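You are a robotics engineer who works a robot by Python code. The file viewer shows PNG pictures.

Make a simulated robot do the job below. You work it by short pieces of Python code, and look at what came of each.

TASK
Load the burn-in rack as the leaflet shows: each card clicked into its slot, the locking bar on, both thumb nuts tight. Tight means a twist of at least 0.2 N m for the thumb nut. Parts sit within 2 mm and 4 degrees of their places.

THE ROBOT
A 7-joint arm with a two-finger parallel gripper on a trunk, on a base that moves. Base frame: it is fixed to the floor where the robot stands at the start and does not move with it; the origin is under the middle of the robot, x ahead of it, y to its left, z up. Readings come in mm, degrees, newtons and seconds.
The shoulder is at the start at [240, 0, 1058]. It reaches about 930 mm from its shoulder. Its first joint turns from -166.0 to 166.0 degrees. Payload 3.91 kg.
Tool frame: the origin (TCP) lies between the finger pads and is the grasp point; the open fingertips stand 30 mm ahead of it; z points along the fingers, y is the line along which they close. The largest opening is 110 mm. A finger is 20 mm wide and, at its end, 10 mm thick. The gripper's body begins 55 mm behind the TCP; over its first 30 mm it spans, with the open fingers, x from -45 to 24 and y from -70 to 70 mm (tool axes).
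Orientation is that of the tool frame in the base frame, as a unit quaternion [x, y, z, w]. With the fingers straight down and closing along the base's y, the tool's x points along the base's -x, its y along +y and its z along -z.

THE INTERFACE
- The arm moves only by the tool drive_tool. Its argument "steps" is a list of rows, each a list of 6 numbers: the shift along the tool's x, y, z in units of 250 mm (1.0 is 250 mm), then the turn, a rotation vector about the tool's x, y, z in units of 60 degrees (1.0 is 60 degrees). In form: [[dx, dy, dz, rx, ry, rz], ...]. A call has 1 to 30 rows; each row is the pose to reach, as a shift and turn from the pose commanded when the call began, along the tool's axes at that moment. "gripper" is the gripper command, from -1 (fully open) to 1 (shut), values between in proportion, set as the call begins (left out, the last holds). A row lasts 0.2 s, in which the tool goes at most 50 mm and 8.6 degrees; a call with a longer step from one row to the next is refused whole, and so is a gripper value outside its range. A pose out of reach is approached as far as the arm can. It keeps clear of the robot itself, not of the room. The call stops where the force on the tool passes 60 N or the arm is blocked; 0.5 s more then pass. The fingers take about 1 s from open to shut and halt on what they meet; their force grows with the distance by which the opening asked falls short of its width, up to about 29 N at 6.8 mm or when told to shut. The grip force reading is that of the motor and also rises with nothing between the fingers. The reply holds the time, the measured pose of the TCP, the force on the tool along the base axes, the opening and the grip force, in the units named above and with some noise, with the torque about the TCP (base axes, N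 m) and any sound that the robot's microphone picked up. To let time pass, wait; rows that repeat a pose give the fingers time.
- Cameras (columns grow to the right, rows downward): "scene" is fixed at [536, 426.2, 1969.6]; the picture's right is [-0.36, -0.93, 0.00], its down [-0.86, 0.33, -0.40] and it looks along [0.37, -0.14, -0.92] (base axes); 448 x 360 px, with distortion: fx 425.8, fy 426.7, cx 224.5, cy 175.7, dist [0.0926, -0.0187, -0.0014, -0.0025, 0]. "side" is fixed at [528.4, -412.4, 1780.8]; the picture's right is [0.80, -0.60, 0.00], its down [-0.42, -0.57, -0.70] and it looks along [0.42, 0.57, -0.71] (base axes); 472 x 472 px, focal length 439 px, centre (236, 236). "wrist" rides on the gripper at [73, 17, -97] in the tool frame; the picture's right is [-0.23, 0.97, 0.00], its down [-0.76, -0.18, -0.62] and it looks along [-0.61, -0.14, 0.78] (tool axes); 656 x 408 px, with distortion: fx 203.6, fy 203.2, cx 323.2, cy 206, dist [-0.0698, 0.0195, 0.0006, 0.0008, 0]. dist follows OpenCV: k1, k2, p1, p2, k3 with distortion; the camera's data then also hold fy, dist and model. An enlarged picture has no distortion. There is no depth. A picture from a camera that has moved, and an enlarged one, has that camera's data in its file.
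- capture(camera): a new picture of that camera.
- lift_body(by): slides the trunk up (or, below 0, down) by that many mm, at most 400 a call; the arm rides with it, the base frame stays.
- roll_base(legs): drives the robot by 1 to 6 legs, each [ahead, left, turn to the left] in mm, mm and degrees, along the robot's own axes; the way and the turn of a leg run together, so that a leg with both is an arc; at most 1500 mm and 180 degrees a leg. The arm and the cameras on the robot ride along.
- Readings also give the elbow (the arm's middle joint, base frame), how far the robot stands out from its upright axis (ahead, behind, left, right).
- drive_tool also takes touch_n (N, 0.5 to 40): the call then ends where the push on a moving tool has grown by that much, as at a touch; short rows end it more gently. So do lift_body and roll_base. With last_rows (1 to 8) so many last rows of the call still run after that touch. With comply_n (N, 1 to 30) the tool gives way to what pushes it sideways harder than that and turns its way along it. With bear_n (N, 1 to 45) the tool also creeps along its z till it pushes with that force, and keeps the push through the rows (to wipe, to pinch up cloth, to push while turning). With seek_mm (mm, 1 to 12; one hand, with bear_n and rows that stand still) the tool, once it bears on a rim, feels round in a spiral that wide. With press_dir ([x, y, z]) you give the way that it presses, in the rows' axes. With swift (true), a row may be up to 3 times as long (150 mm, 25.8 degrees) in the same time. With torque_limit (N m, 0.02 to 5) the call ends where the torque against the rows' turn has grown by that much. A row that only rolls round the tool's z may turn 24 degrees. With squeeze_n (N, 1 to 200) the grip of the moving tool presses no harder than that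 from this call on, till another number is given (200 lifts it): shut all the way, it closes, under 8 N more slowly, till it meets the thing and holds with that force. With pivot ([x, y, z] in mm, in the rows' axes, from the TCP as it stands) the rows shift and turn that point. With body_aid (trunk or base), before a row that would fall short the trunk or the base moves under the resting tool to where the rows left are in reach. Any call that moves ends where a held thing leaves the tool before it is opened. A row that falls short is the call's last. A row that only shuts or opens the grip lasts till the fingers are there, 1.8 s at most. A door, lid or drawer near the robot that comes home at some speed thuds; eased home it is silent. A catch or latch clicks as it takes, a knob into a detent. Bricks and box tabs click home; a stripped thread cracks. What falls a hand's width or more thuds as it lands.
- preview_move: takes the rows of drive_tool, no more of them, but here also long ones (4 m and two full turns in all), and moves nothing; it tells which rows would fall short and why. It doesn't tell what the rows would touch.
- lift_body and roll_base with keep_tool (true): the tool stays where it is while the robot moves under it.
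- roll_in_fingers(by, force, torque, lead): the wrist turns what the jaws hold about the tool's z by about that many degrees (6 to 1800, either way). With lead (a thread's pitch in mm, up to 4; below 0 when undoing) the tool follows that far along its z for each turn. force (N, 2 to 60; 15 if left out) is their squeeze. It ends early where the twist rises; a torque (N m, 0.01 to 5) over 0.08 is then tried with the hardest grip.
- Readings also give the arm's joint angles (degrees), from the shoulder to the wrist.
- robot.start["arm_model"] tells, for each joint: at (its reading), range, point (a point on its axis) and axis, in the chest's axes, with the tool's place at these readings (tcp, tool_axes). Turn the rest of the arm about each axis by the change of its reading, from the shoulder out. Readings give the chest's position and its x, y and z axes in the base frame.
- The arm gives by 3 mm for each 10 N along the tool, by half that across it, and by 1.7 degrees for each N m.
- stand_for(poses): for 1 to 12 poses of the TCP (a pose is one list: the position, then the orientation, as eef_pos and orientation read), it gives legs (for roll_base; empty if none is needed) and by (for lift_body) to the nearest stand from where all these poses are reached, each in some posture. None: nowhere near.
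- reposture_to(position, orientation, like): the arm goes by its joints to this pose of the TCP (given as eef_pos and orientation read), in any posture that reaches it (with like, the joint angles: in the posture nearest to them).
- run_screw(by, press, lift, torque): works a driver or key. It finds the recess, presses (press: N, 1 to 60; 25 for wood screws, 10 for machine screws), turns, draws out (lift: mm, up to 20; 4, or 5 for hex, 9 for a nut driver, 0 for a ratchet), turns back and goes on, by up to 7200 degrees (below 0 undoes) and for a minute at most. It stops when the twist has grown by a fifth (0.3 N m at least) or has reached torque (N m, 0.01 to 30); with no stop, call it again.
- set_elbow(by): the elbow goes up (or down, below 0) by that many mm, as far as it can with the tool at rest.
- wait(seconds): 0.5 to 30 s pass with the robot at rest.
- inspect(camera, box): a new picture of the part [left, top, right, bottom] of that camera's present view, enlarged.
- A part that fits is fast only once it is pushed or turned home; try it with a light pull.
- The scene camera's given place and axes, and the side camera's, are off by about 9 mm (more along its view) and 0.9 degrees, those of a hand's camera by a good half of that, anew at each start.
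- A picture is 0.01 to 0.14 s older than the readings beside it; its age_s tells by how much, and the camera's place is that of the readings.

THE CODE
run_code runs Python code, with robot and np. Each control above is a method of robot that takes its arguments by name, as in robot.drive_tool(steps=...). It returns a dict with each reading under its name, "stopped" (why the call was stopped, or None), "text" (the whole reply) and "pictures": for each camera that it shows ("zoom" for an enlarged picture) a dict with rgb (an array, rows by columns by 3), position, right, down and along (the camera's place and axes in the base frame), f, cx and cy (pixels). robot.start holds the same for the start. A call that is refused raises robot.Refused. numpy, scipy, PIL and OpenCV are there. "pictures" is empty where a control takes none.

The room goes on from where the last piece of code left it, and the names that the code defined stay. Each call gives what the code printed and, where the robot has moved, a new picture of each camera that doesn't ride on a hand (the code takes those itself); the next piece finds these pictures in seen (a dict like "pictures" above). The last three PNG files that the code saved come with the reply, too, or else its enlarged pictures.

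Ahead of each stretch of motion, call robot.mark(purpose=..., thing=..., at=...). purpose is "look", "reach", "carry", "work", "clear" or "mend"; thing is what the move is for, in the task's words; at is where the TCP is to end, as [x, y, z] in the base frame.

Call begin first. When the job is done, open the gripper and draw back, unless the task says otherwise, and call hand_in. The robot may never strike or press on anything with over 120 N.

Request:
begin()

```text
The code runs in /workdir/runs/start0.
t: 0.0
eef_pos: [529.1, 130.6, 1245.6]
orientation: [0.0, 1.0, 0.0, 0.0]
wrist_force: [-0.1, 0.4, -0.4]
wrist_torque: [0.0, 0.02, 0.0]
gripper_width: 110.0
grasp_force: 0.0
joint angles: [43.4, 123.0, -48.2, 102.6, -43.7, 115.2, -97.0]
elbow: [467.9, -177.0, 1272.4]
trunk travel left (down, up): [-573.0, 109.0]
robot x, y, heading: [-2.8, -0.2, 0.0]
stands out: [575.0, 340.0, 340.0, 340.0]
chest position: [139.7, 0.3, 1057.9]
chest axes: [[1.0, 0.0, 0.0], [0.0, 1.0, 0.0], [0.0, 0.0, 1.0]]
at 0 s; pictures: scene, side
```

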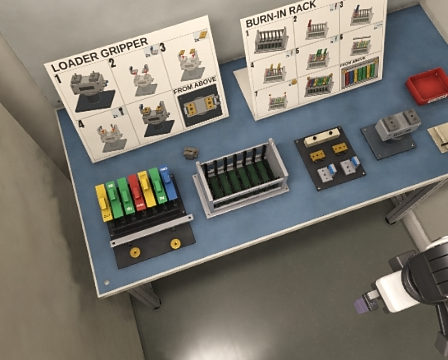

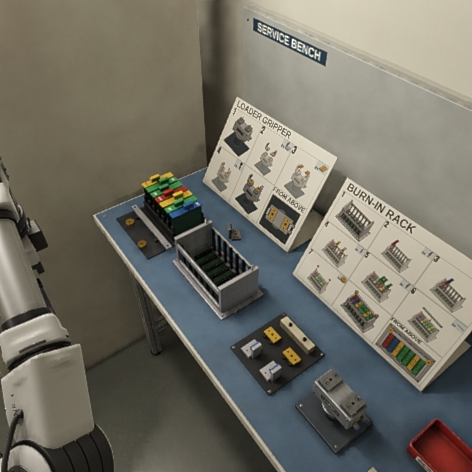

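```python
from PIL import Image
import json
def save(p,name):
    Image.fromarray(p['rgb']).save(name)
r=robot.inspect(camera='scene',box=[235,0,395,125]); print({k:v for k,v in r['pictures']['zoom'].items() if k!='rgb'}, r['pictures']['zoom']['rgb'].shape)
save(r['pictures']['zoom'],'a.png')
r=robot.inspect(camera='side',box=[290,170,472,400]); save(r['pictures']['zoom'],'b.png')
r=robot.inspect(camera='scene',box=[85,130,305,280]); save(r['pictures']['zoom'],'c.png')
print(robot.start.keys()); print(robot.start['arm_model'])
```

```text
{'position': array([ 536. ,  426.2, 1969.6]), 'right': array([-0.3568, -0.9342,  0.    ]), 'down': array([-0.8574,  0.3275, -0.3969]), 'along': array([ 0.3708, -0.1416, -0.9179]), 'f': 1208.0, 'cx': -29.8, 'cy': 494.5, 'age_s': 0.018} (358, 448, 3)
dict_keys(['stopped', 'text', 't', 'eef_pos', 'orientation', 'wrist_force', 'wrist_torque', 'gripper_width', 'grasp_force', 'joint angles', 'elbow', 'trunk travel left (down, up)', 'robot x, y, heading', 'stands out', 'chest position', 'chest axes', 'pictures', 'arm_model'])
{'at': [43.4, 123.04, -48.22, 102.63, -43.71, 115.16, -96.95], 'range': [[-164.0, 164.0], [-66.0, 124.0], [-147.0, 147.0], [2.0, 147.0], [-164.0, 164.0], [-115.0, 115.0], [-172.0, 172.0]], 'point': [[100.0, 0.0, 100.0], [100.0, 0.0, 0.0], [165.8, -62.2, 58.9], [328.0, -179.4, 216.0], [363.5, -89.7, 288.1], [390.3, 130.2, 392.3], [390.3, 130.2, 322.3]], 'axis': [[0.0, 0.0, -1.0], [-0.6871, -0.7266, 0.0], [0.6091, -0.576, 0.5452], [-0.7532, -0.2047, 0.6251], [0.1093, 0.8982, 0.4257], [-0.9927, 0.1208, -0.0002], [0.0002, 0.0006, -1.0]], 'slides': [False, False, False, False, False, False, False], 'tcp': [390.3, 130.3, 187.3], 'tool_axes': [[-1.0, -0.0002, -0.0002], [-0.0002, 1.0, 0.0006], [0.0002, 0.0006, -1.0]]}
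at 0 s; pictures: a.png, b.png, c.png
```

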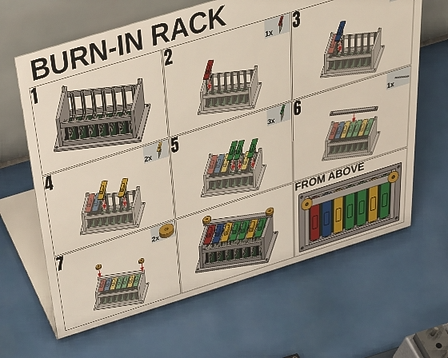

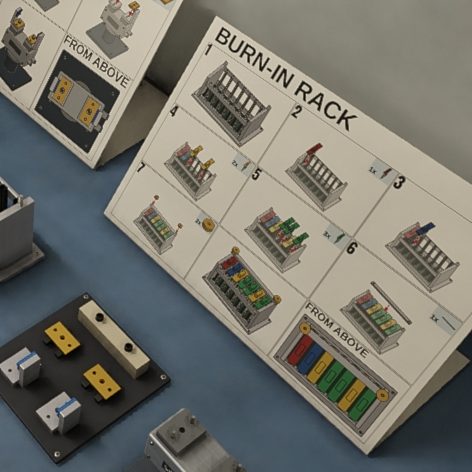

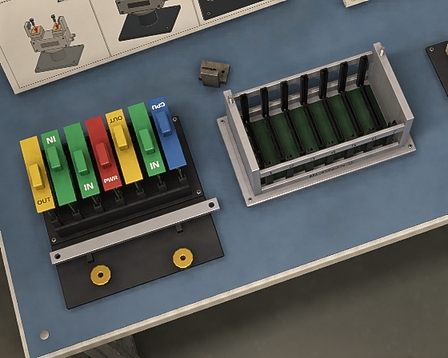

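```python
def zoom(cam,box,name=None,scale=2):
    r=robot.inspect(camera=cam,box=box); p=r['pictures']['zoom']
    if name:
        im=Image.fromarray(p['rgb']); im=im.resize((im.width*scale,im.height*scale),Image.LANCZOS); im.save(name)
    return p
z1=zoom('scene',[335,50,390,95],'a.png')
z2=zoom('side',[400,312,452,388] if False else [375,312,450,385],'b.png')
z3=zoom('scene',[295,65,345,108],'c.png')
```

```text
at 0 s; pictures: a.png, b.png, c.png
```

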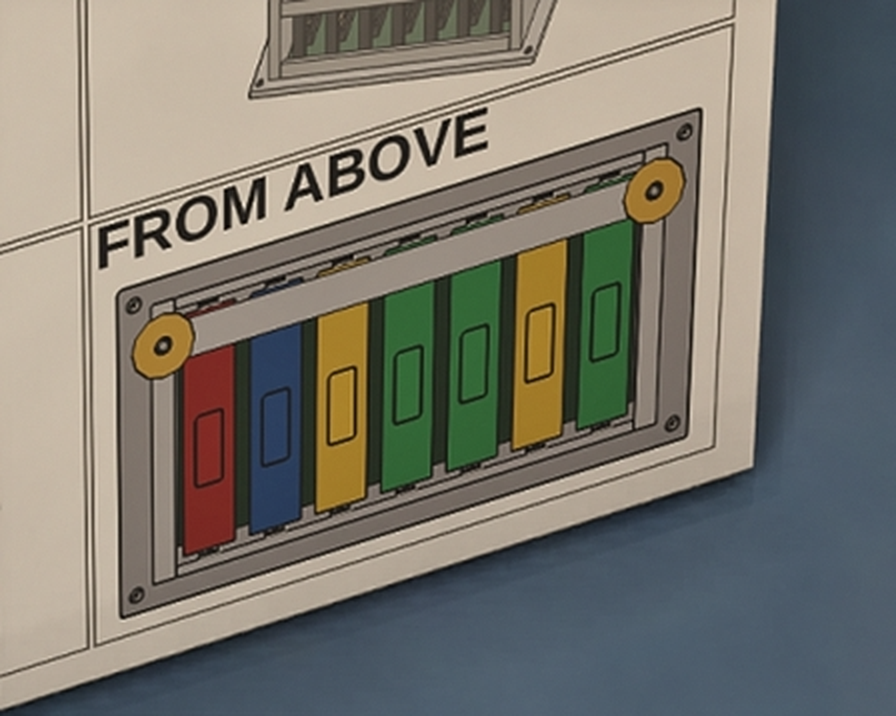

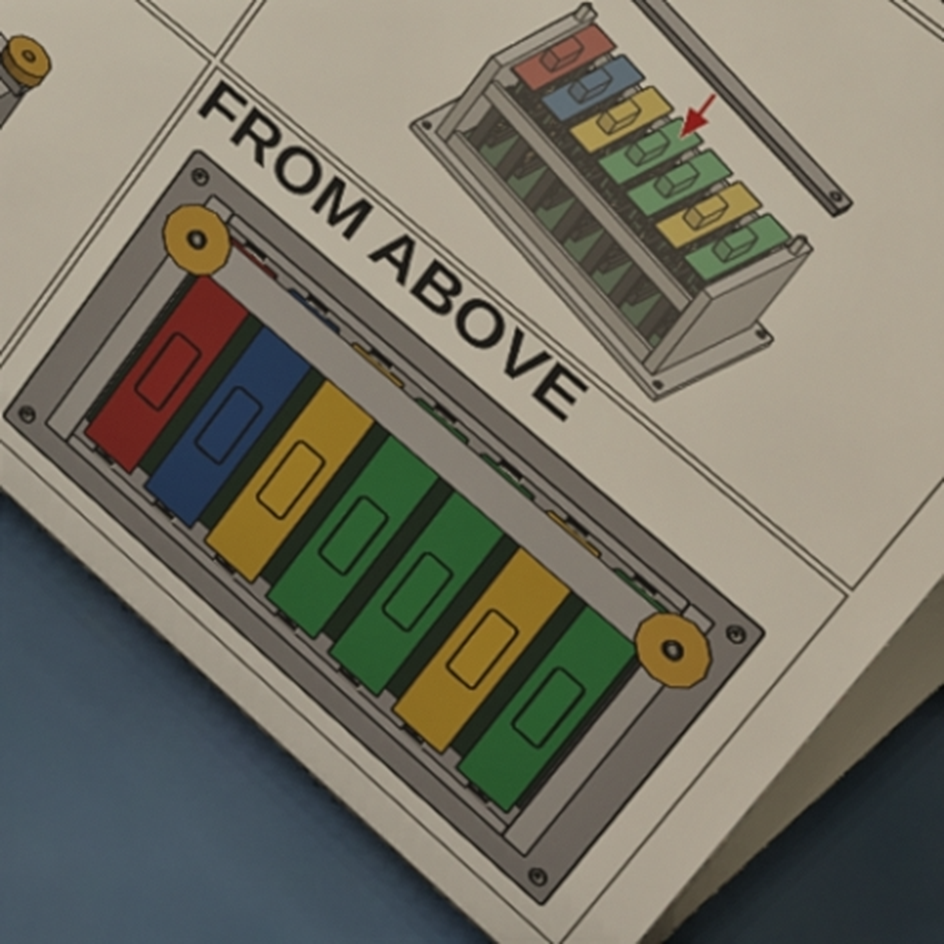

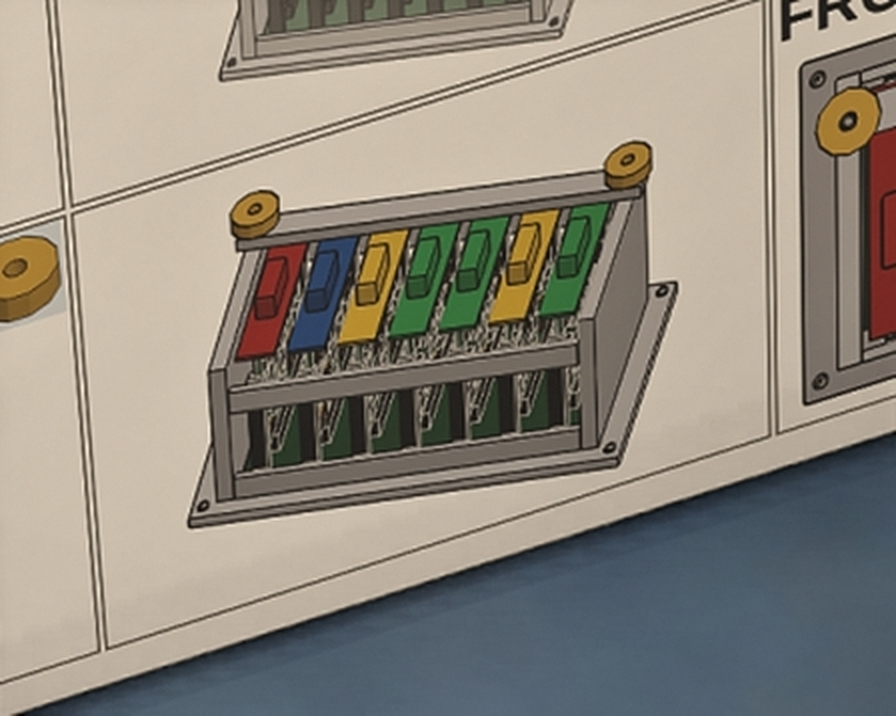

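```python
z1=zoom('scene',[295,8,345,48],'a.png')
z2=zoom('side',[378,225,432,279],'b.png')
z3=zoom('side',[410,262,470,322],'c.png')
```

```text
at 0 s; pictures: a.png, b.png, c.png
```

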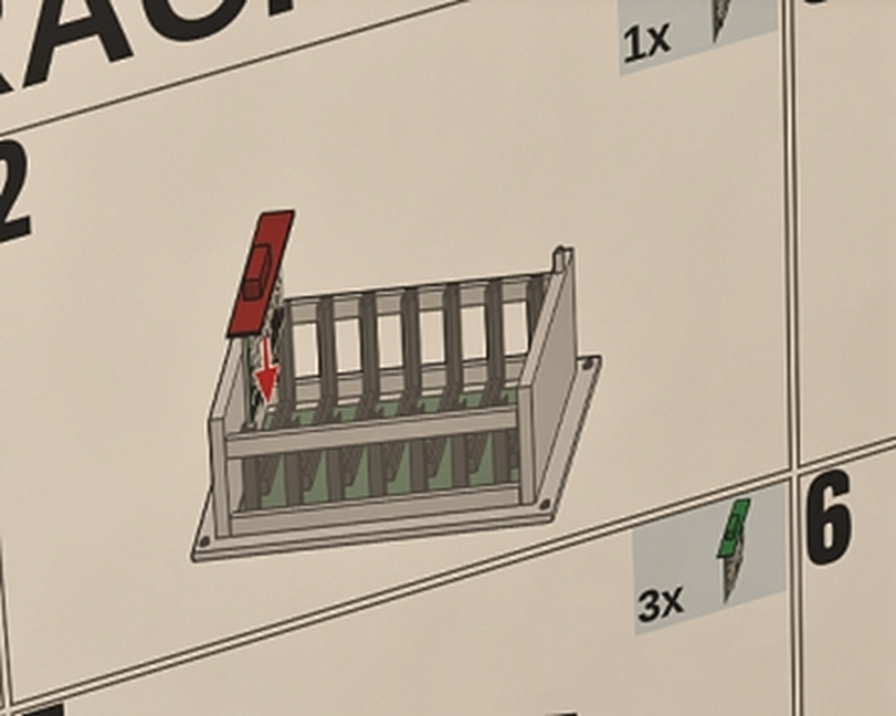

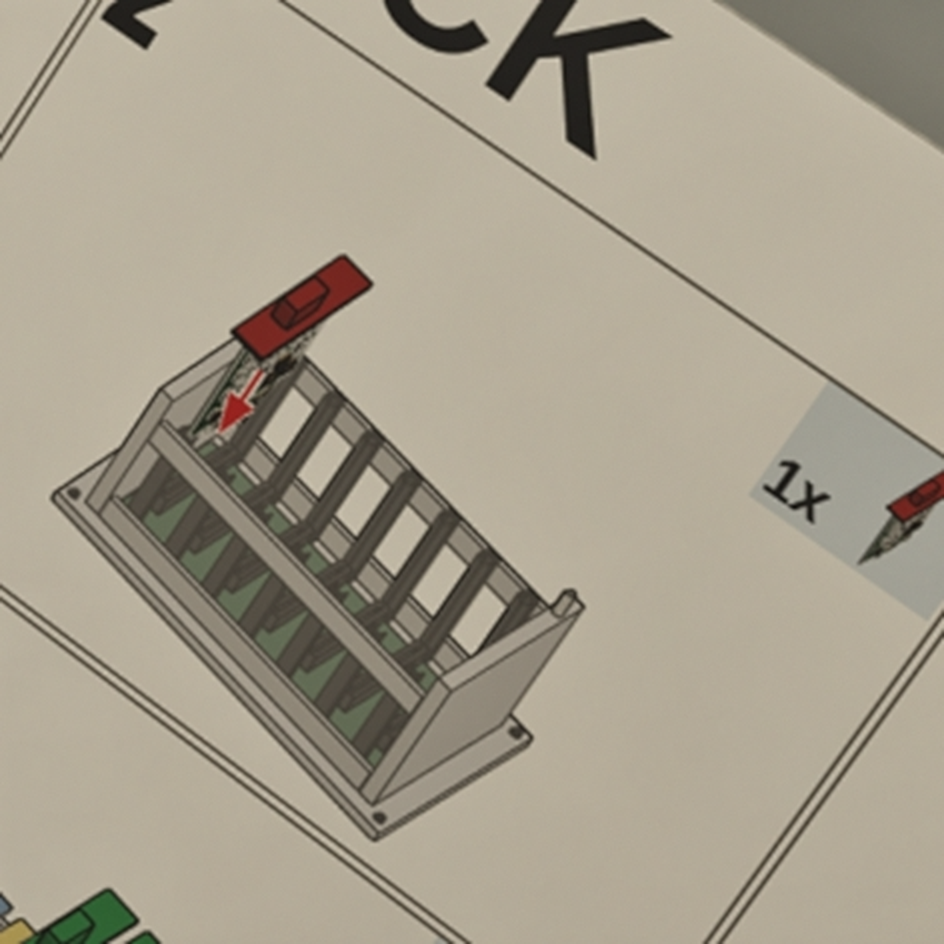

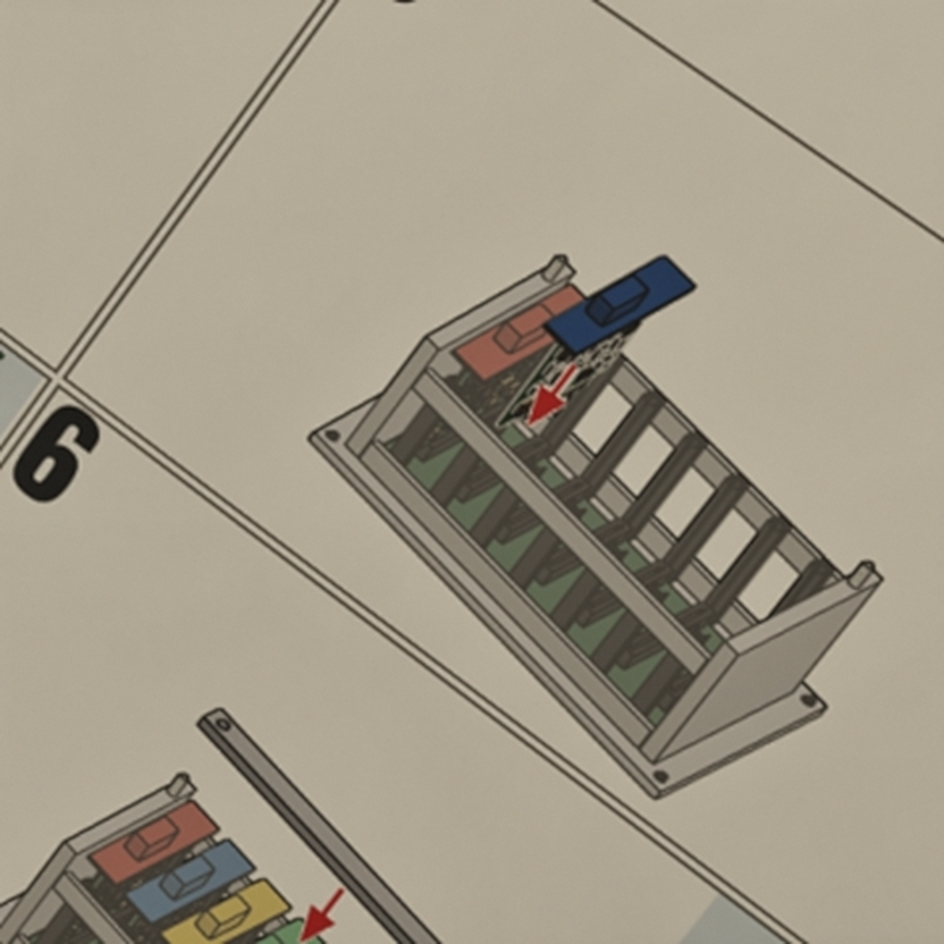

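```python
z1=zoom('scene',[92,160,192,240],'a.png')
z2=zoom('side',[110,165,215,270],'b.png')
z3=zoom('side',[168,215,272,319],'c.png')
```

```text
at 0 s; pictures: a.png, b.png, c.png
```

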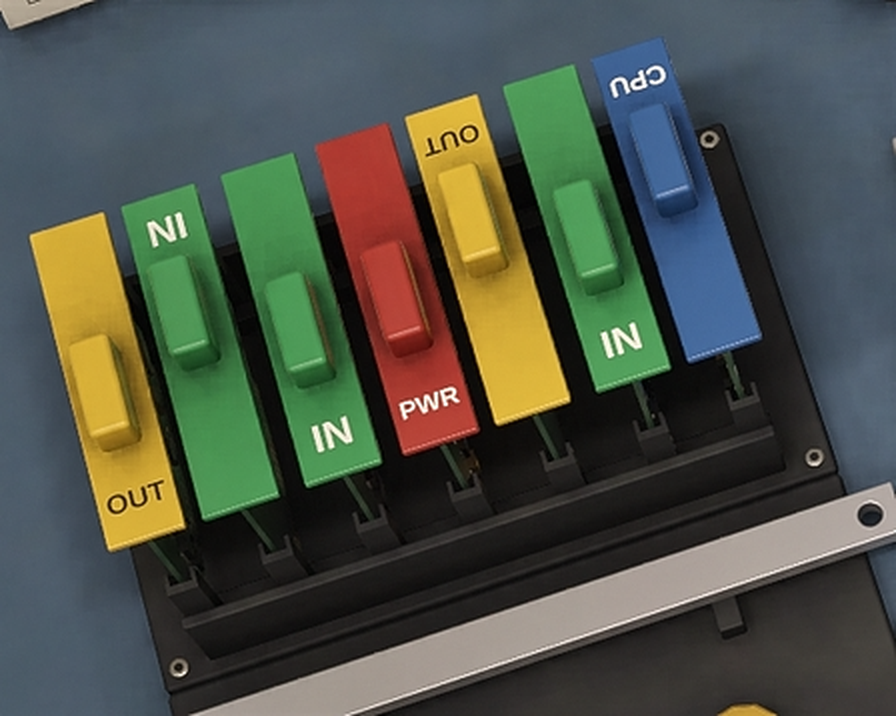

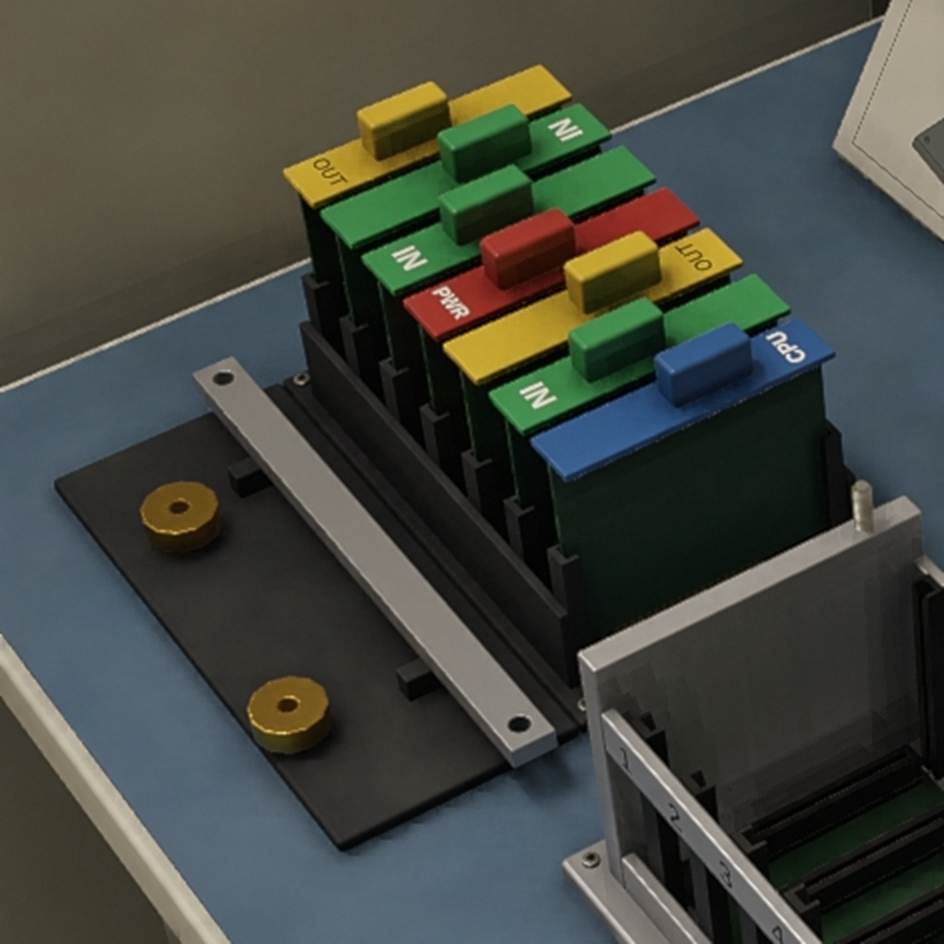

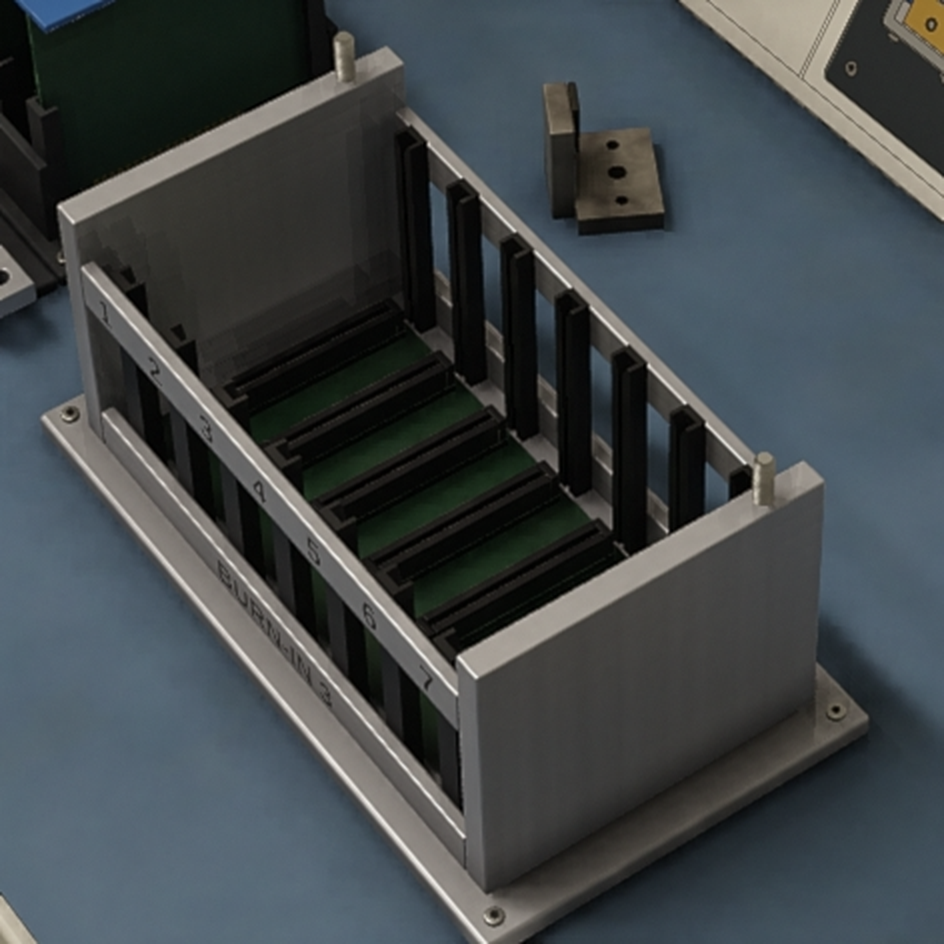

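```python
S_mag=z1; D_mag=z2; D_rack=z3
S_rack=zoom('scene',[185,132,295,220],'a.png')
S_bar=zoom('scene',[100,195,200,275],'b.png')
w=robot.capture(camera='wrist'); save(w['pictures']['wrist'],'c.png'); print({k:v for k,v in w['pictures']['wrist'].items() if k!='rgb'})
```

```text
{'position': array([ 457.5,  147.3, 1343. ]), 'right': array([2.256e-01, 9.742e-01, 4.000e-04]), 'down': array([ 0.7616, -0.1767,  0.6235]), 'along': array([ 0.6074, -0.1404, -0.7818]), 'f': 203.6, 'cx': 323.2, 'cy': 206.0, 'fy': 203.2, 'dist': array([-0.0698,  0.0195,  0.0006,  0.0008,  0.    ]), 'model': 'radial', 'age_s': 0.028}
at 0 s; pictures: a.png, b.png, c.png
```

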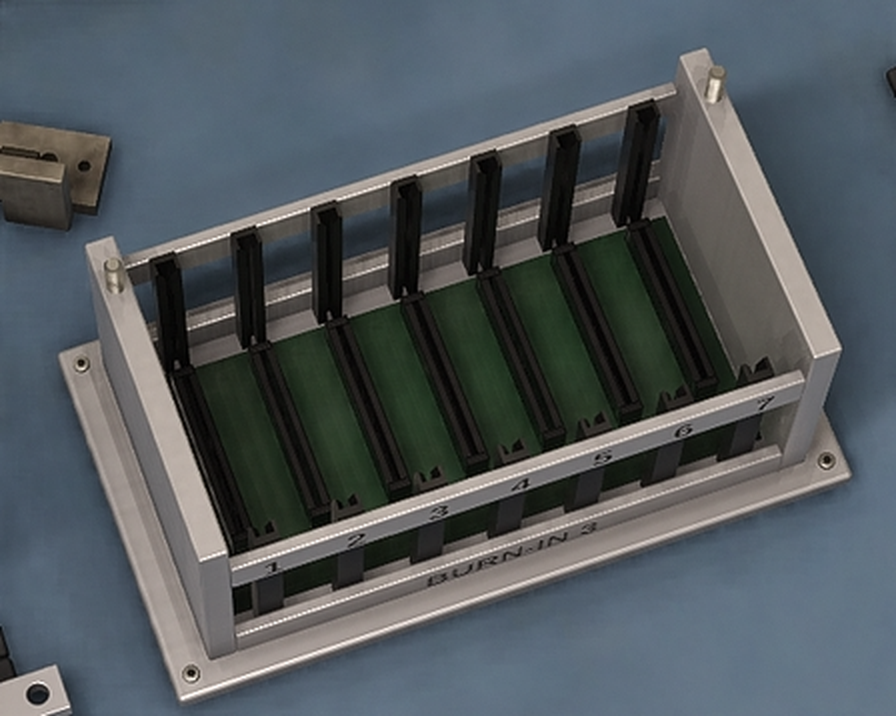

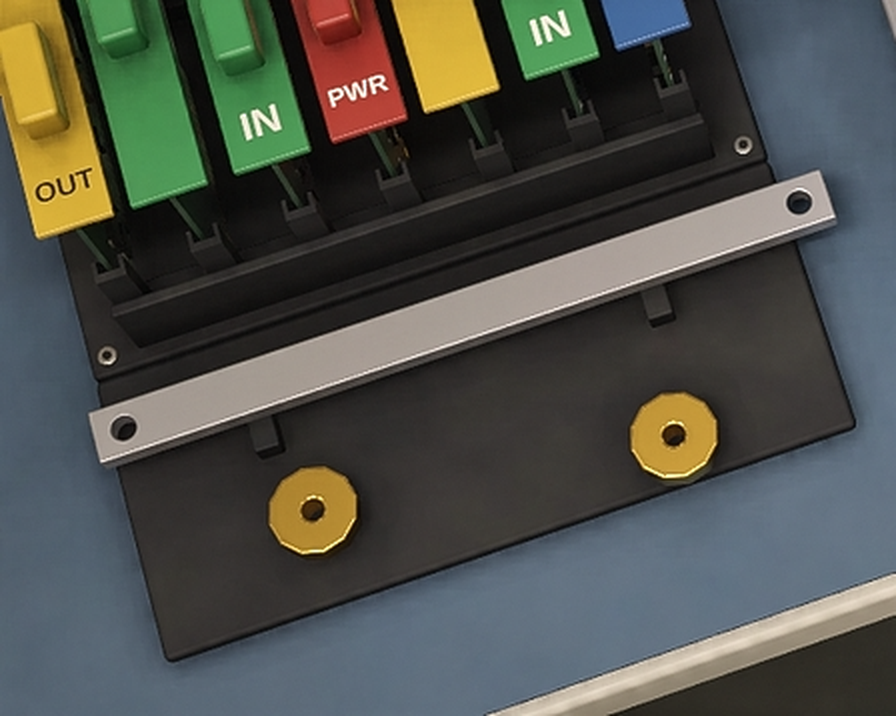

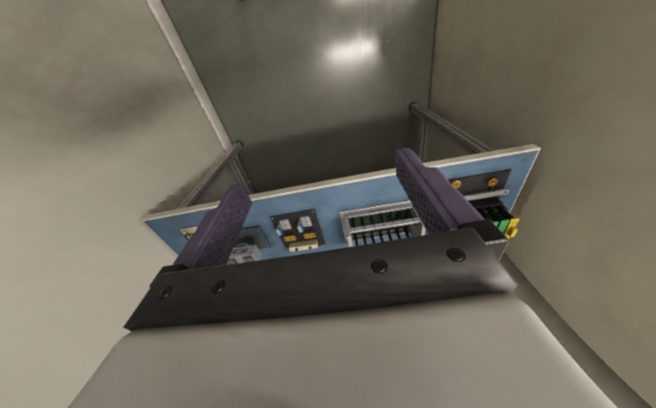

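```python
np.set_printoptions(precision=1,suppress=True,linewidth=160)
def ray(p,u,v,s=2):
    # u,v in pixel of the s-times scaled saved picture
    u=(u+0.5)/s-0.5; v=(v+0.5)/s-0.5
    d=np.array(p['along'])+np.array(p['right'])*(u-p['cx'])/p['f']+np.array(p['down'])*(v-p['cy'])/p.get('fy',p['f'])
    return np.array(p['position'],float), d/np.linalg.norm(d)
def tri(rays):
    A=np.zeros((3,3)); b=np.zeros(3)
    for o,d in rays:
        M=np.eye(3)-np.outer(d,d); A+=M; b+=M@o
    X=np.linalg.solve(A,b)
    res=[np.linalg.norm(np.cross(X-o,d)) for o,d in rays]
    return X,np.array(res)
def onz(r,z):
    o,d=r; return o+d*(z-o[2])/d[2]
pts={
'studL':((S_rack,113,264),(D_rack,344,38)),
'studR':((S_rack,718,72),(D_rack,764,458)),
'scrFL':((S_rack,191,673),(D_rack,70,413)),
'scrFR':((S_rack,827,460),(D_rack,493,915)),
'wallL_fo':((S_rack,199,560),(D_rack,58,205)),
'wallL_fi':((S_rack,228,552),(D_rack,74,223)),
'wallL_bo':((S_rack,86,245),(D_rack,388,47)),
'wallR_fo':((S_rack,841,348),(D_rack,476,677)),
'wallR_bo':((S_rack,706,48),(D_rack,823,481)),
'holeL':((S_bar,123,428),(D_mag,223,377)),
'holeR':((S_bar,798,202),(D_mag,519,723)),
'nutL':((S_bar,313,509),(D_mag,179,507)),
'nutR':((S_bar,674,434),(D_mag,288,705)),
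'y1_fl':((S_mag,108,551),(D_mag,284,170)),
'y1_bl':((S_mag,30,235),(D_mag,541,65)),
'b_fr':((S_mag,761,338),(D_mag,567,475)),
'b_br':((S_mag,662,38),(D_mag,835,351)),
'b_fl':((S_mag,688,360),(D_mag,531,438)),
'red_fl':((S_mag,403,454),(D_mag,403,298)),
'red_fr':((S_mag,479,430),(D_mag,437,338)),
'red_br':((S_mag,388,124),(D_mag,699,221)),
'magscrL':((S_mag,179,667),(D_mag,301,379)),
'trayFL':((S_bar,165,659),(D_mag,55,483)),
'trayFR':((S_bar,856,425),(D_mag,342,845)),
}
P0={}
for k,(a,b) in pts.items():
    X,res=tri([ray(*a),ray(*b)]); P0[k]=X; print(k,X,res)
```

```text
studL [981.8 324.6 981.4] [5.7 5.7]
studR [977.4 120.8 983.1] [4.1 4.1]
scrFL [883.5 338.5 868.2] [5.4 5.4]
scrFR [878.7 110.3 870.3] [3.8 3.8]
wallL_fo [886.1 331.4 963.4] [5.6 5.6]
wallL_fi [885.7 322.2 963.6] [5.3 5.3]
wallL_bo [999.1 328.7 964.8] [5.3 5.3]
wallR_fo [881.6 118.1 965.4] [4. 4.]
wallR_bo [994.3 115.9 966.7] [4.2 4.2]
holeL [893.6 593.6 881.7] [7.1 7.1]
holeR [889.8 389.3 882.6] [5.6 5.6]
nutL [853.2 549.6 876. ] [6.8 6.8]
nutR [837.8 445.6 876.1] [6. 6.]
y1_fl [928.1 590.3 957.9] [6.9 6.9]
y1_bl [1025.5  587.1  960. ] [7.2 7.2]
b_fr [924.5 403.4 959.1] [5.4 5.4]
b_br [1021.6  401.1  960.9] [5.7 5.7]
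b_fl [924.8 424.6 959.2] [6.1 6.1]
red_fl [926.2 506.8 959.5] [6.4 6.4]
red_fr [926.1 485.2 957.5] [6.4 6.4]
red_br [1023.1  482.8  960.1] [6.5 6.5]
magscrL [921.8 594.7 865.5] [7.4 7.4]
trayFL [830.8 603.4 859.3] [7.2 7.2]
trayFR [826.3 394.9 861.7] [5.1 5.1]
at 0 s; pictures: none, as the robot has not moved
```

```python
import cv2
sc=robot.capture(camera='scene')['pictures']['scene']; sd=robot.capture(camera='side')['pictures']['side']
def up(p,name,s=2):
    im=Image.fromarray(p['rgb']); im.resize((im.width*s,im.height*s),Image.LANCZOS).save(name)
up(sc,'a.png',3); up(sd,'b.png',2)
def rayd(p,u,v,s=1):
    u=(u+0.5)/s-0.5; v=(v+0.5)/s-0.5
    K=np.array([[p['f'],0,p['cx']],[0,p.get('fy',p['f']),p['cy']],[0,0,1.]])
    if 'dist' in p:
        x,y=cv2.undistortPointsIter(np.array([[[u,v]]],float),K,np.array(p['dist'],float),None,None,(3,100,1e-9))[0,0]
    else: x,y=(u-p['cx'])/K[0,0],(v-p['cy'])/K[1,1]
    d=np.array(p['along'])+np.array(p['right'])*x+np.array(p['down'])*y
    return np.array(p['position'],float), d/np.linalg.norm(d)
print(robot.start['text'])
```

```text
t: 0.0
eef_pos: [529.1, 130.6, 1245.6]
orientation: [0.0, 1.0, 0.0, 0.0]
wrist_force: [-0.1, 0.4, -0.4]
wrist_torque: [0.0, 0.02, 0.0]
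gripper_width: 110.0
grasp_force: 0.0
joint angles: [43.4, 123.0, -48.2, 102.6, -43.7, 115.2, -97.0]
elbow: [467.9, -177.0, 1272.4]
trunk travel left (down, up): [-573.0, 109.0]
robot x, y, heading: [-2.8, -0.2, 0.0]
stands out: [575.0, 340.0, 340.0, 340.0]
chest position: [139.7, 0.3, 1057.9]
chest axes: [[1.0, 0.0, 0.0], [0.0, 1.0, 0.0], [0.0, 0.0, 1.0]]
at 0 s; pictures: a.png, b.png
```

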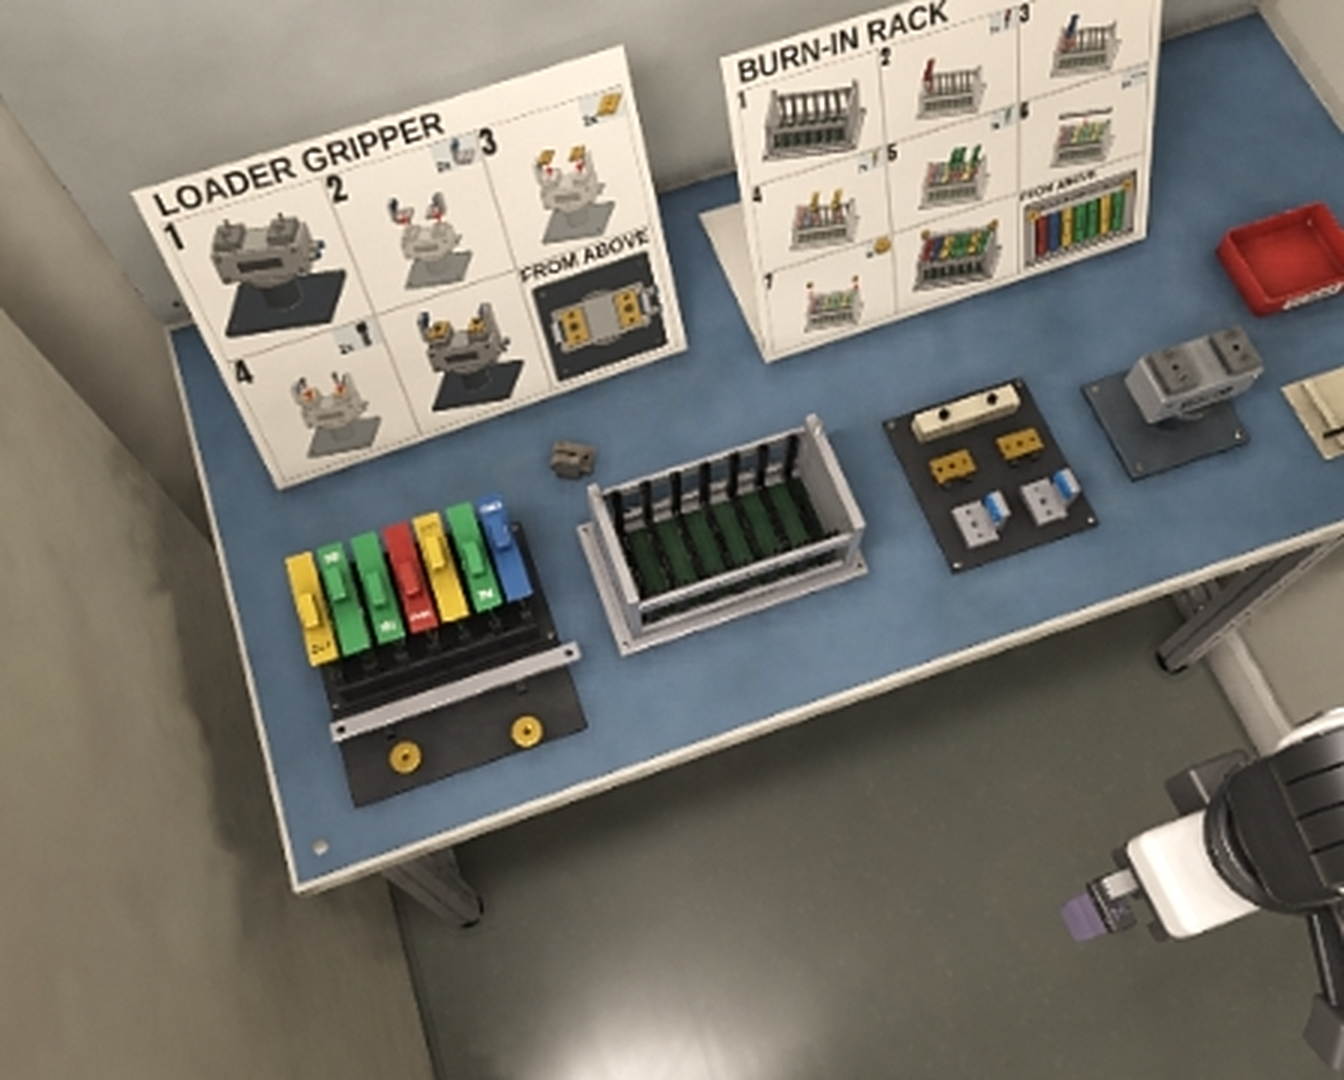

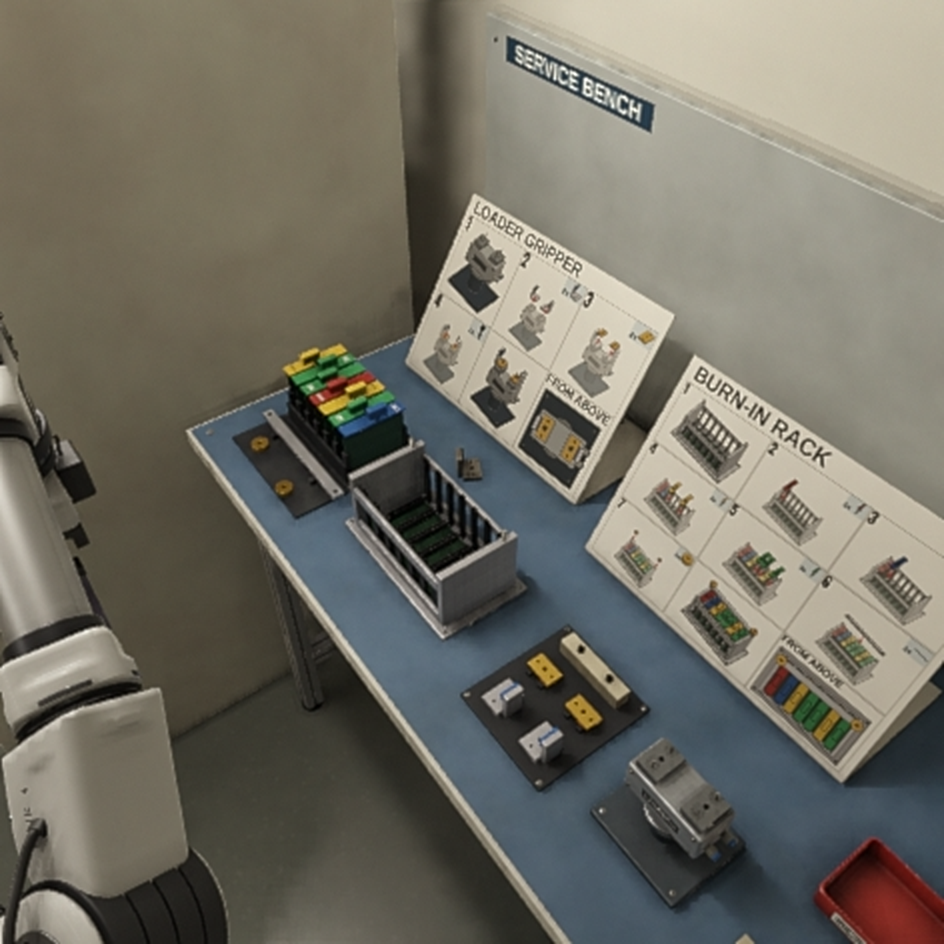

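```python
for k,a,b in [('benchFL',(294,890),(187,430)),('leafTL',(131,190),(472,194)),('leafTR',(623,45),(675,316)),('leafBL',(280,490),(405,362)),('leafBR',(688,348),(577,503)),('leaf2TL',(720,57),(695,355)),('leaf2BL',(768,362),(586,546))]:
    print(k,*tri([rayd(sc,*a,3),rayd(sd,*b,2)]))
for uv in [(440,1075),(392,890)]: print('wall base',onz(rayd(sc,*uv,3),0))
for uv in [(175,738),(290,675)]: print('wall base',onz(rayd(sd,*uv,2),0))
print('leg',onz(rayd(sc,470,922,3),0),onz(rayd(sc,1170,670,3),0))
print('edge',onz(rayd(sc,1340,528,3),858),onz(rayd(sc,294,890,3),858))
from scipy.spatial.transform import Rotation as Rot
R0=np.diag([-1.,1,-1])
def Ryaw(a): return Rot.from_euler('z',a,degrees=True).as_matrix()@R0
def q(R): return Rot.from_matrix(R).as_quat().tolist()
poses=[[968,495,990]+q(Ryaw(0)),[968,580,990]+q(Ryaw(0)),[980,552,990]+q(Ryaw(180)),[980,552,1110]+q(Ryaw(180)),[932,305,1110]+q(Ryaw(0)),[932,140,990]+q(Ryaw(0)),[932,140,1110]+q(Ryaw(0)),[890,490,900]+q(Ryaw(90)),[850,550,895]+q(Ryaw(0)),[978,120,1005]+q(Ryaw(0))]
r=robot.stand_for(poses=poses); print(r['text'])
```

```text
benchFL [784.2 668.4 853.9] [8.1 8.1]
leafTL [1283.4  592.5 1131. ] [9.9 9.9]
leafTR [1296.8  180.8 1128.6] [5.7 5.7]
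leafBL [1139.4  588.9  872.3] [7. 7.]
leafBR [1152.7  175.6  872. ] [3.3 3.3]
leaf2TL [1256.9  109.1 1128.5] [5.2 5.2]
leaf2BL [1108.8  107.9  873.7] [3.2 3.2]
wall base [672.1 723.8   0. ]
wall base [936.  720.8   0. ]
wall base [568.7 736.5   0. ]
wall base [847.5 726.9   0. ]
leg [850.8 627.    0. ] [ 822.4 -524.5    0. ]
edge [ 763.8 -323.4  858. ] [791.5 667.6 858. ]
legs: [[300.0, 300.0, 0.0]]
by: 0.0
at 0 s; pictures: scene, side
```

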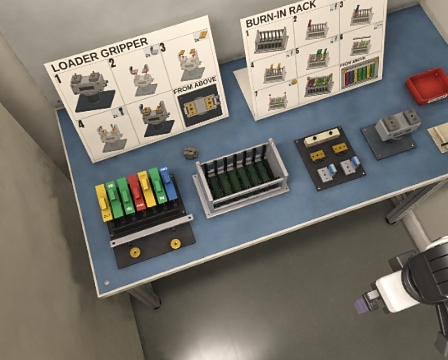

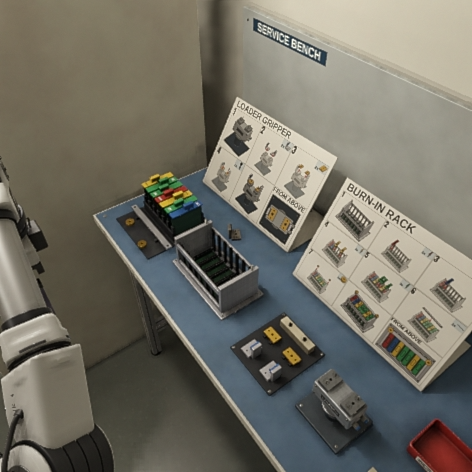

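```python
F0a=zoom('wrist',[165,170,295,280],'a.png',2)
F0b=zoom('wrist',[375,135,505,245],'b.png',2)
print(F0a['rgb'].shape,F0a['f'],F0a['cx'],F0a['cy'],F0a['position'],F0a['along'])
F0_read=robot.start
AM=robot.start['arm_model']
def fk(j):
    T=np.eye(4); pts=[]
    for i in range(7):
        a=np.array(AM['axis'][i]); a=a/np.linalg.norm(a); p=np.array(AM['point'][i])
        R=Rot.from_rotvec(a*np.radians(j[i]-AM['at'][i])).as_matrix()
        M=np.eye(4); M[:3,:3]=R; M[:3,3]=p-R@p
        pts.append(T[:3,:3]@p+T[:3,3]); T=T@M
    return T[:3,:3]@np.array(AM['tcp'])+T[:3,3], T[:3,:3]@np.array(AM['tool_axes']).T, pts
from scipy.optimize import least_squares
rng=np.array(AM['range'])
def ik(p,R,j0,chest,w=0.02):
    def f(j):
        P,RR,_=fk(j)
        m=np.maximum(0,np.maximum(j-(rng[:,1]-15),(rng[:,0]+15)-j))
        return np.r_[P+chest-p,200*Rot.from_matrix(RR@R.T).as_rotvec(),w*(j-j0),0.05*m]
    s=least_squares(f,np.clip(j0,rng[:,0]+.1,rng[:,1]-.1),bounds=(rng[:,0],rng[:,1]))
    return s.x,np.linalg.norm(s.fun[:6])
for cz in (1058,1158):
    chest=np.array([440,265,cz]); j=np.array(AM['at']); print(cz)
    for p,a in [([829,395,1245],0),([968,495,1100],0),([968,495,990],0),([932,305,1110],0),([932,140,990],0),([932,140,1110],0),([980,552,1110],0),([980,552,1110],-90),([980,552,1110],-180),([980,552,990],-180),([890,490,900],-90),([850,550,895],0),([978,120,1005],0)]:
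        j,e=ik(np.array(p),Ryaw(a),j,chest); print(p,a,j,round(e,1),fk(j)[2][3]+chest)
```

```text
(412, 656, 3) 727.5 674.4 134.4 [ 457.5  147.3 1343. ] [ 0.6 -0.1 -0.8]
1058
[829, 395, 1245] 0 [ 43.7 123.2 -48.2 102.9 -43.5 115.  -96.9] 0.0 [ 766.8   84.9 1274.7]
[968, 495, 1100] 0 [  23.3  112.6  -73.6   93.4  -65.7  103.7 -103.7] 0.0 [ 855.   166.1 1205.8]
[968, 495, 990] 0 [  25.1  104.8  -81.5  102.7  -73.6   94.8 -100.6] 0.0 [ 868.7  149.5 1155. ]
[932, 305, 1110] 0 [  55.4  111.1  -63.6  110.1  -60.1  105.4 -116.2] 0.0 [ 753.5   11.3 1202.5]
[932, 140, 990] 0 [  77.5   98.5  -73.6  117.5  -74.7  100.4 -137.3] 0.0 [ 649.9  -73.8 1121.1]
[932, 140, 1110] 0 [  77.2  111.6  -65.4  107.   -61.2  105.2 -141.6] 0.0 [ 644.1  -48.9 1204.4]
[980, 552, 1110] 0 [  13.3  115.   -78.2   83.3  -65.8  103.5 -104.4] 0.0 [ 862.4  224.4 1216.9]
[980, 552, 1110] -90 [ 13.6 116.5 -79.7  83.3 -64.3 102.2 -15.1] 0.0 [ 858.6  223.6 1224.2]
[980, 552, 1110] -180 [ 13.7 116.9 -80.2  83.3 -63.8 101.8  74.7] 0.0 [ 857.4  223.5 1226.3]
[980, 552, 990] -180 [ 15.9 108.7 -87.2  93.9 -71.2  91.4  78.8] 0.0 [ 877.2  205.9 1174.8]
[890, 490, 900] -90 [ 28.   98.6 -87.5 120.5 -81.3  87.8   2.5] 0.0 [ 870.5  129.  1113.6]
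[850, 550, 895] 0 [ 17.5  95.2 -86.4 119.6 -83.7  90.5 -77.7] 0.0 [ 892.3  190.9 1092.9]
[978, 120, 1005] 0 [  72.5   98.6  -73.6  106.8  -76.8  103.  -142.9] 0.0 [ 678.9  -62.9 1121.5]
1158
[829, 395, 1245] 0 [ 45.7 114.9 -53.6 118.1 -49.5 106.  -93.4] 0.0 [ 782.2   57.5 1328.6]
[968, 495, 1100] 0 [  24.9  105.   -80.2  102.1  -73.2   96.1 -100.7] 0.0 [ 868.6  150.6 1256.7]
[968, 495, 990] 0 [ 25.2  97.2 -90.  106.5 -83.   88.  -98.8] 0.0 [ 878.1  144.8 1203.4]
[932, 305, 1110] 0 [  55.8  101.   -71.2  119.4  -70.9  100.5 -112.7] 0.0 [ 765.2   -6.5 1238. ]
[932, 140, 990] 0 [  78.5   91.4  -84.9  121.5  -86.2   93.7 -136.7] 0.0 [ 646.5  -80.5 1169.7]
[932, 140, 1110] 0 [  77.6  101.1  -72.2  116.2  -71.9  100.6 -137.9] 0.0 [ 648.4  -70.7 1237.9]
[980, 552, 1110] 0 [  15.4  106.9  -82.9   92.6  -72.7   96.  -100.8] 0.0 [ 880.2  207.8 1266.7]
[980, 552, 1110] -90 [ 15.8 111.5 -87.2  92.6 -68.4  91.6 -12.3] 0.0 [ 871.2  207.9 1291.7]
[980, 552, 1110] -180 [ 15.9 113.5 -89.1  92.6 -66.5  89.8  76.9] 0.0 [ 866.9  208.8 1302.3]
[980, 552, 990] -180 [ 15.3 105.2 -98.1  97.8 -75.8  80.2  80.2] 0.0 [ 885.5  206.9 1247.8]
[890, 490, 900] -90 [  25.   100.3 -104.6  120.3  -88.2   72.2    3.7] 0.0 [ 876.7  145.4 1213.9]
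[850, 550, 895] 0 [  14.9   98.6 -104.4  119.2  -89.4   73.3  -76.8] 0.0 [ 894.   206.2 1203.3]
[978, 120, 1005] 0 [  74.5  101.5  -90.   111.3  -79.3   85.9 -143.6] 0.0 [ 668.2  -65.6 1229.5]
at 0 s; pictures: a.png, b.png
```

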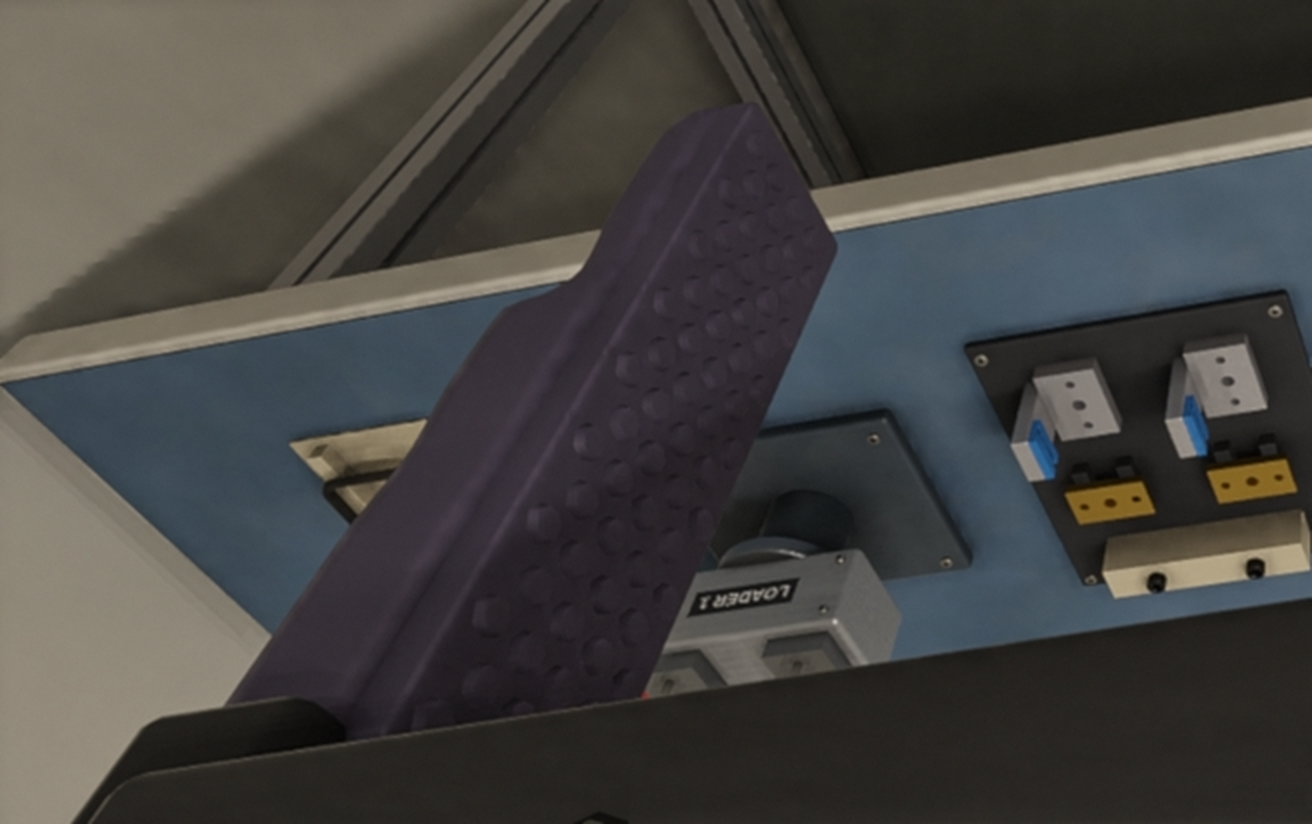

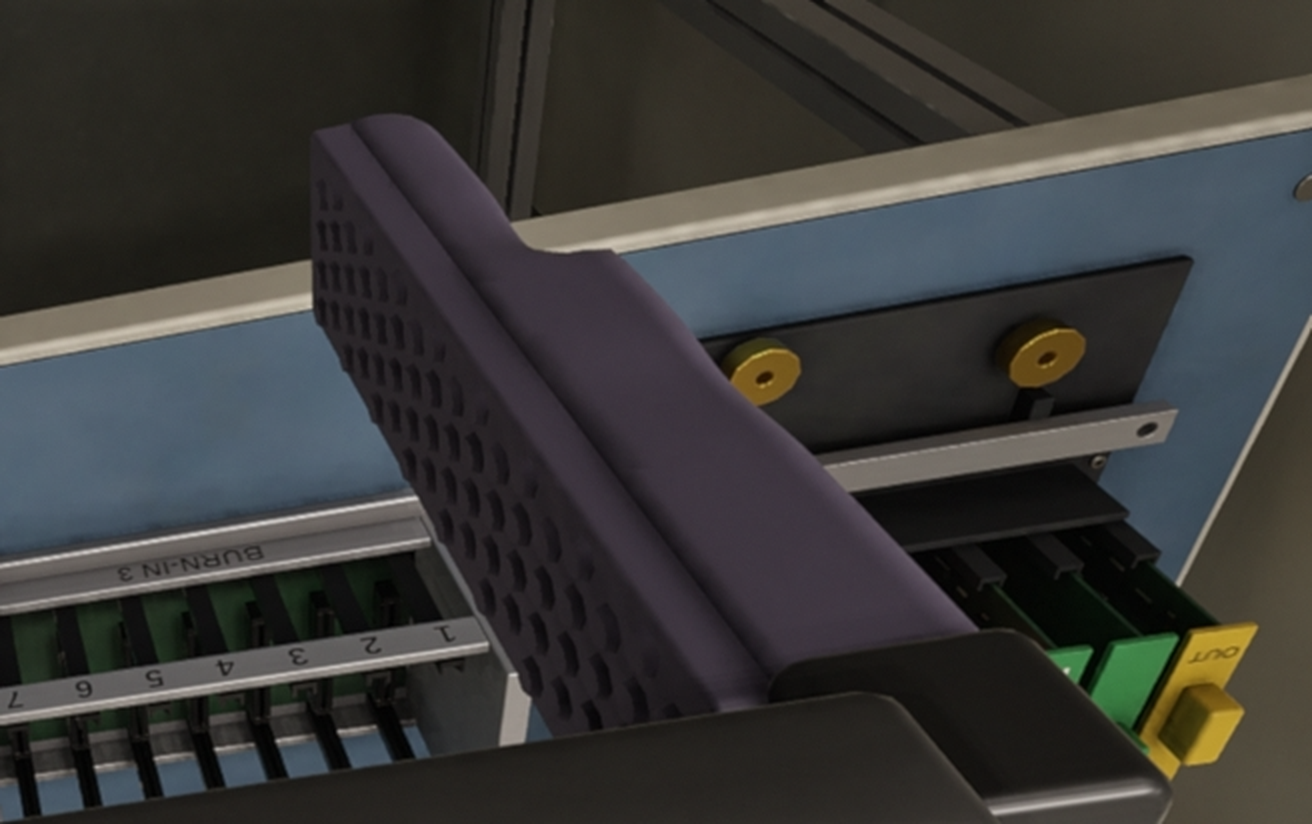

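```python
np.set_printoptions(precision=2,suppress=True,linewidth=160)
rs=[robot.capture(camera='wrist') for i in range(4)]
for r in rs:
    p=r['pictures']['wrist']; print(r.keys() if r is rs[0] else '', r.get('eef_pos'), r.get('orientation'), repr(p['position']), [float(x) for x in p['right']],[float(x) for x in p['along']])
print(robot.start['eef_pos'],[float(x) for x in robot.start['orientation']])
def proj(p,X,s=2):
    d=np.array(X)-p['position']; z=d@p['along']
    return np.array([(p['cx']+p['f']*(d@p['right'])/z+.5)*s-.5,(p['cy']+p.get('fy',p['f'])*(d@p['down'])/z+.5)*s-.5])
P=np.array(robot.start['eef_pos']); R=Rot.from_quat(robot.start['orientation']).as_matrix()
for pic,y in ((F0a,-55),(F0b,55)):
    for x in (10,-10): print(y,x,proj(pic,P+R@np.array([x,y,30])))
```

```text
dict_keys(['stopped', 'text', 'taken', 'pictures']) None None array([ 457.5,  147.3, 1343. ]) [0.2256, 0.9742, 0.0004] [0.6074, -0.1404, -0.7818]
 None None array([ 457.5,  147.3, 1343. ]) [0.2256, 0.9742, 0.0004] [0.6074, -0.1404, -0.7818]
 None None array([ 457.5,  147.3, 1343. ]) [0.2256, 0.9742, 0.0004] [0.6074, -0.1404, -0.7818]
 None None array([ 457.5,  147.3, 1343. ]) [0.2256, 0.9742, 0.0004] [0.6074, -0.1404, -0.7818]
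[529.1, 130.6, 1245.6] [0.0, 1.0, 0.0, 0.0]
-55 10 [795.29  72.94]
-55 -10 [878.78 227.1 ]
55 10 [354.32 101.69]
55 -10 [352.22 291.36]
at 0 s; pictures: none, as the robot has not moved
```

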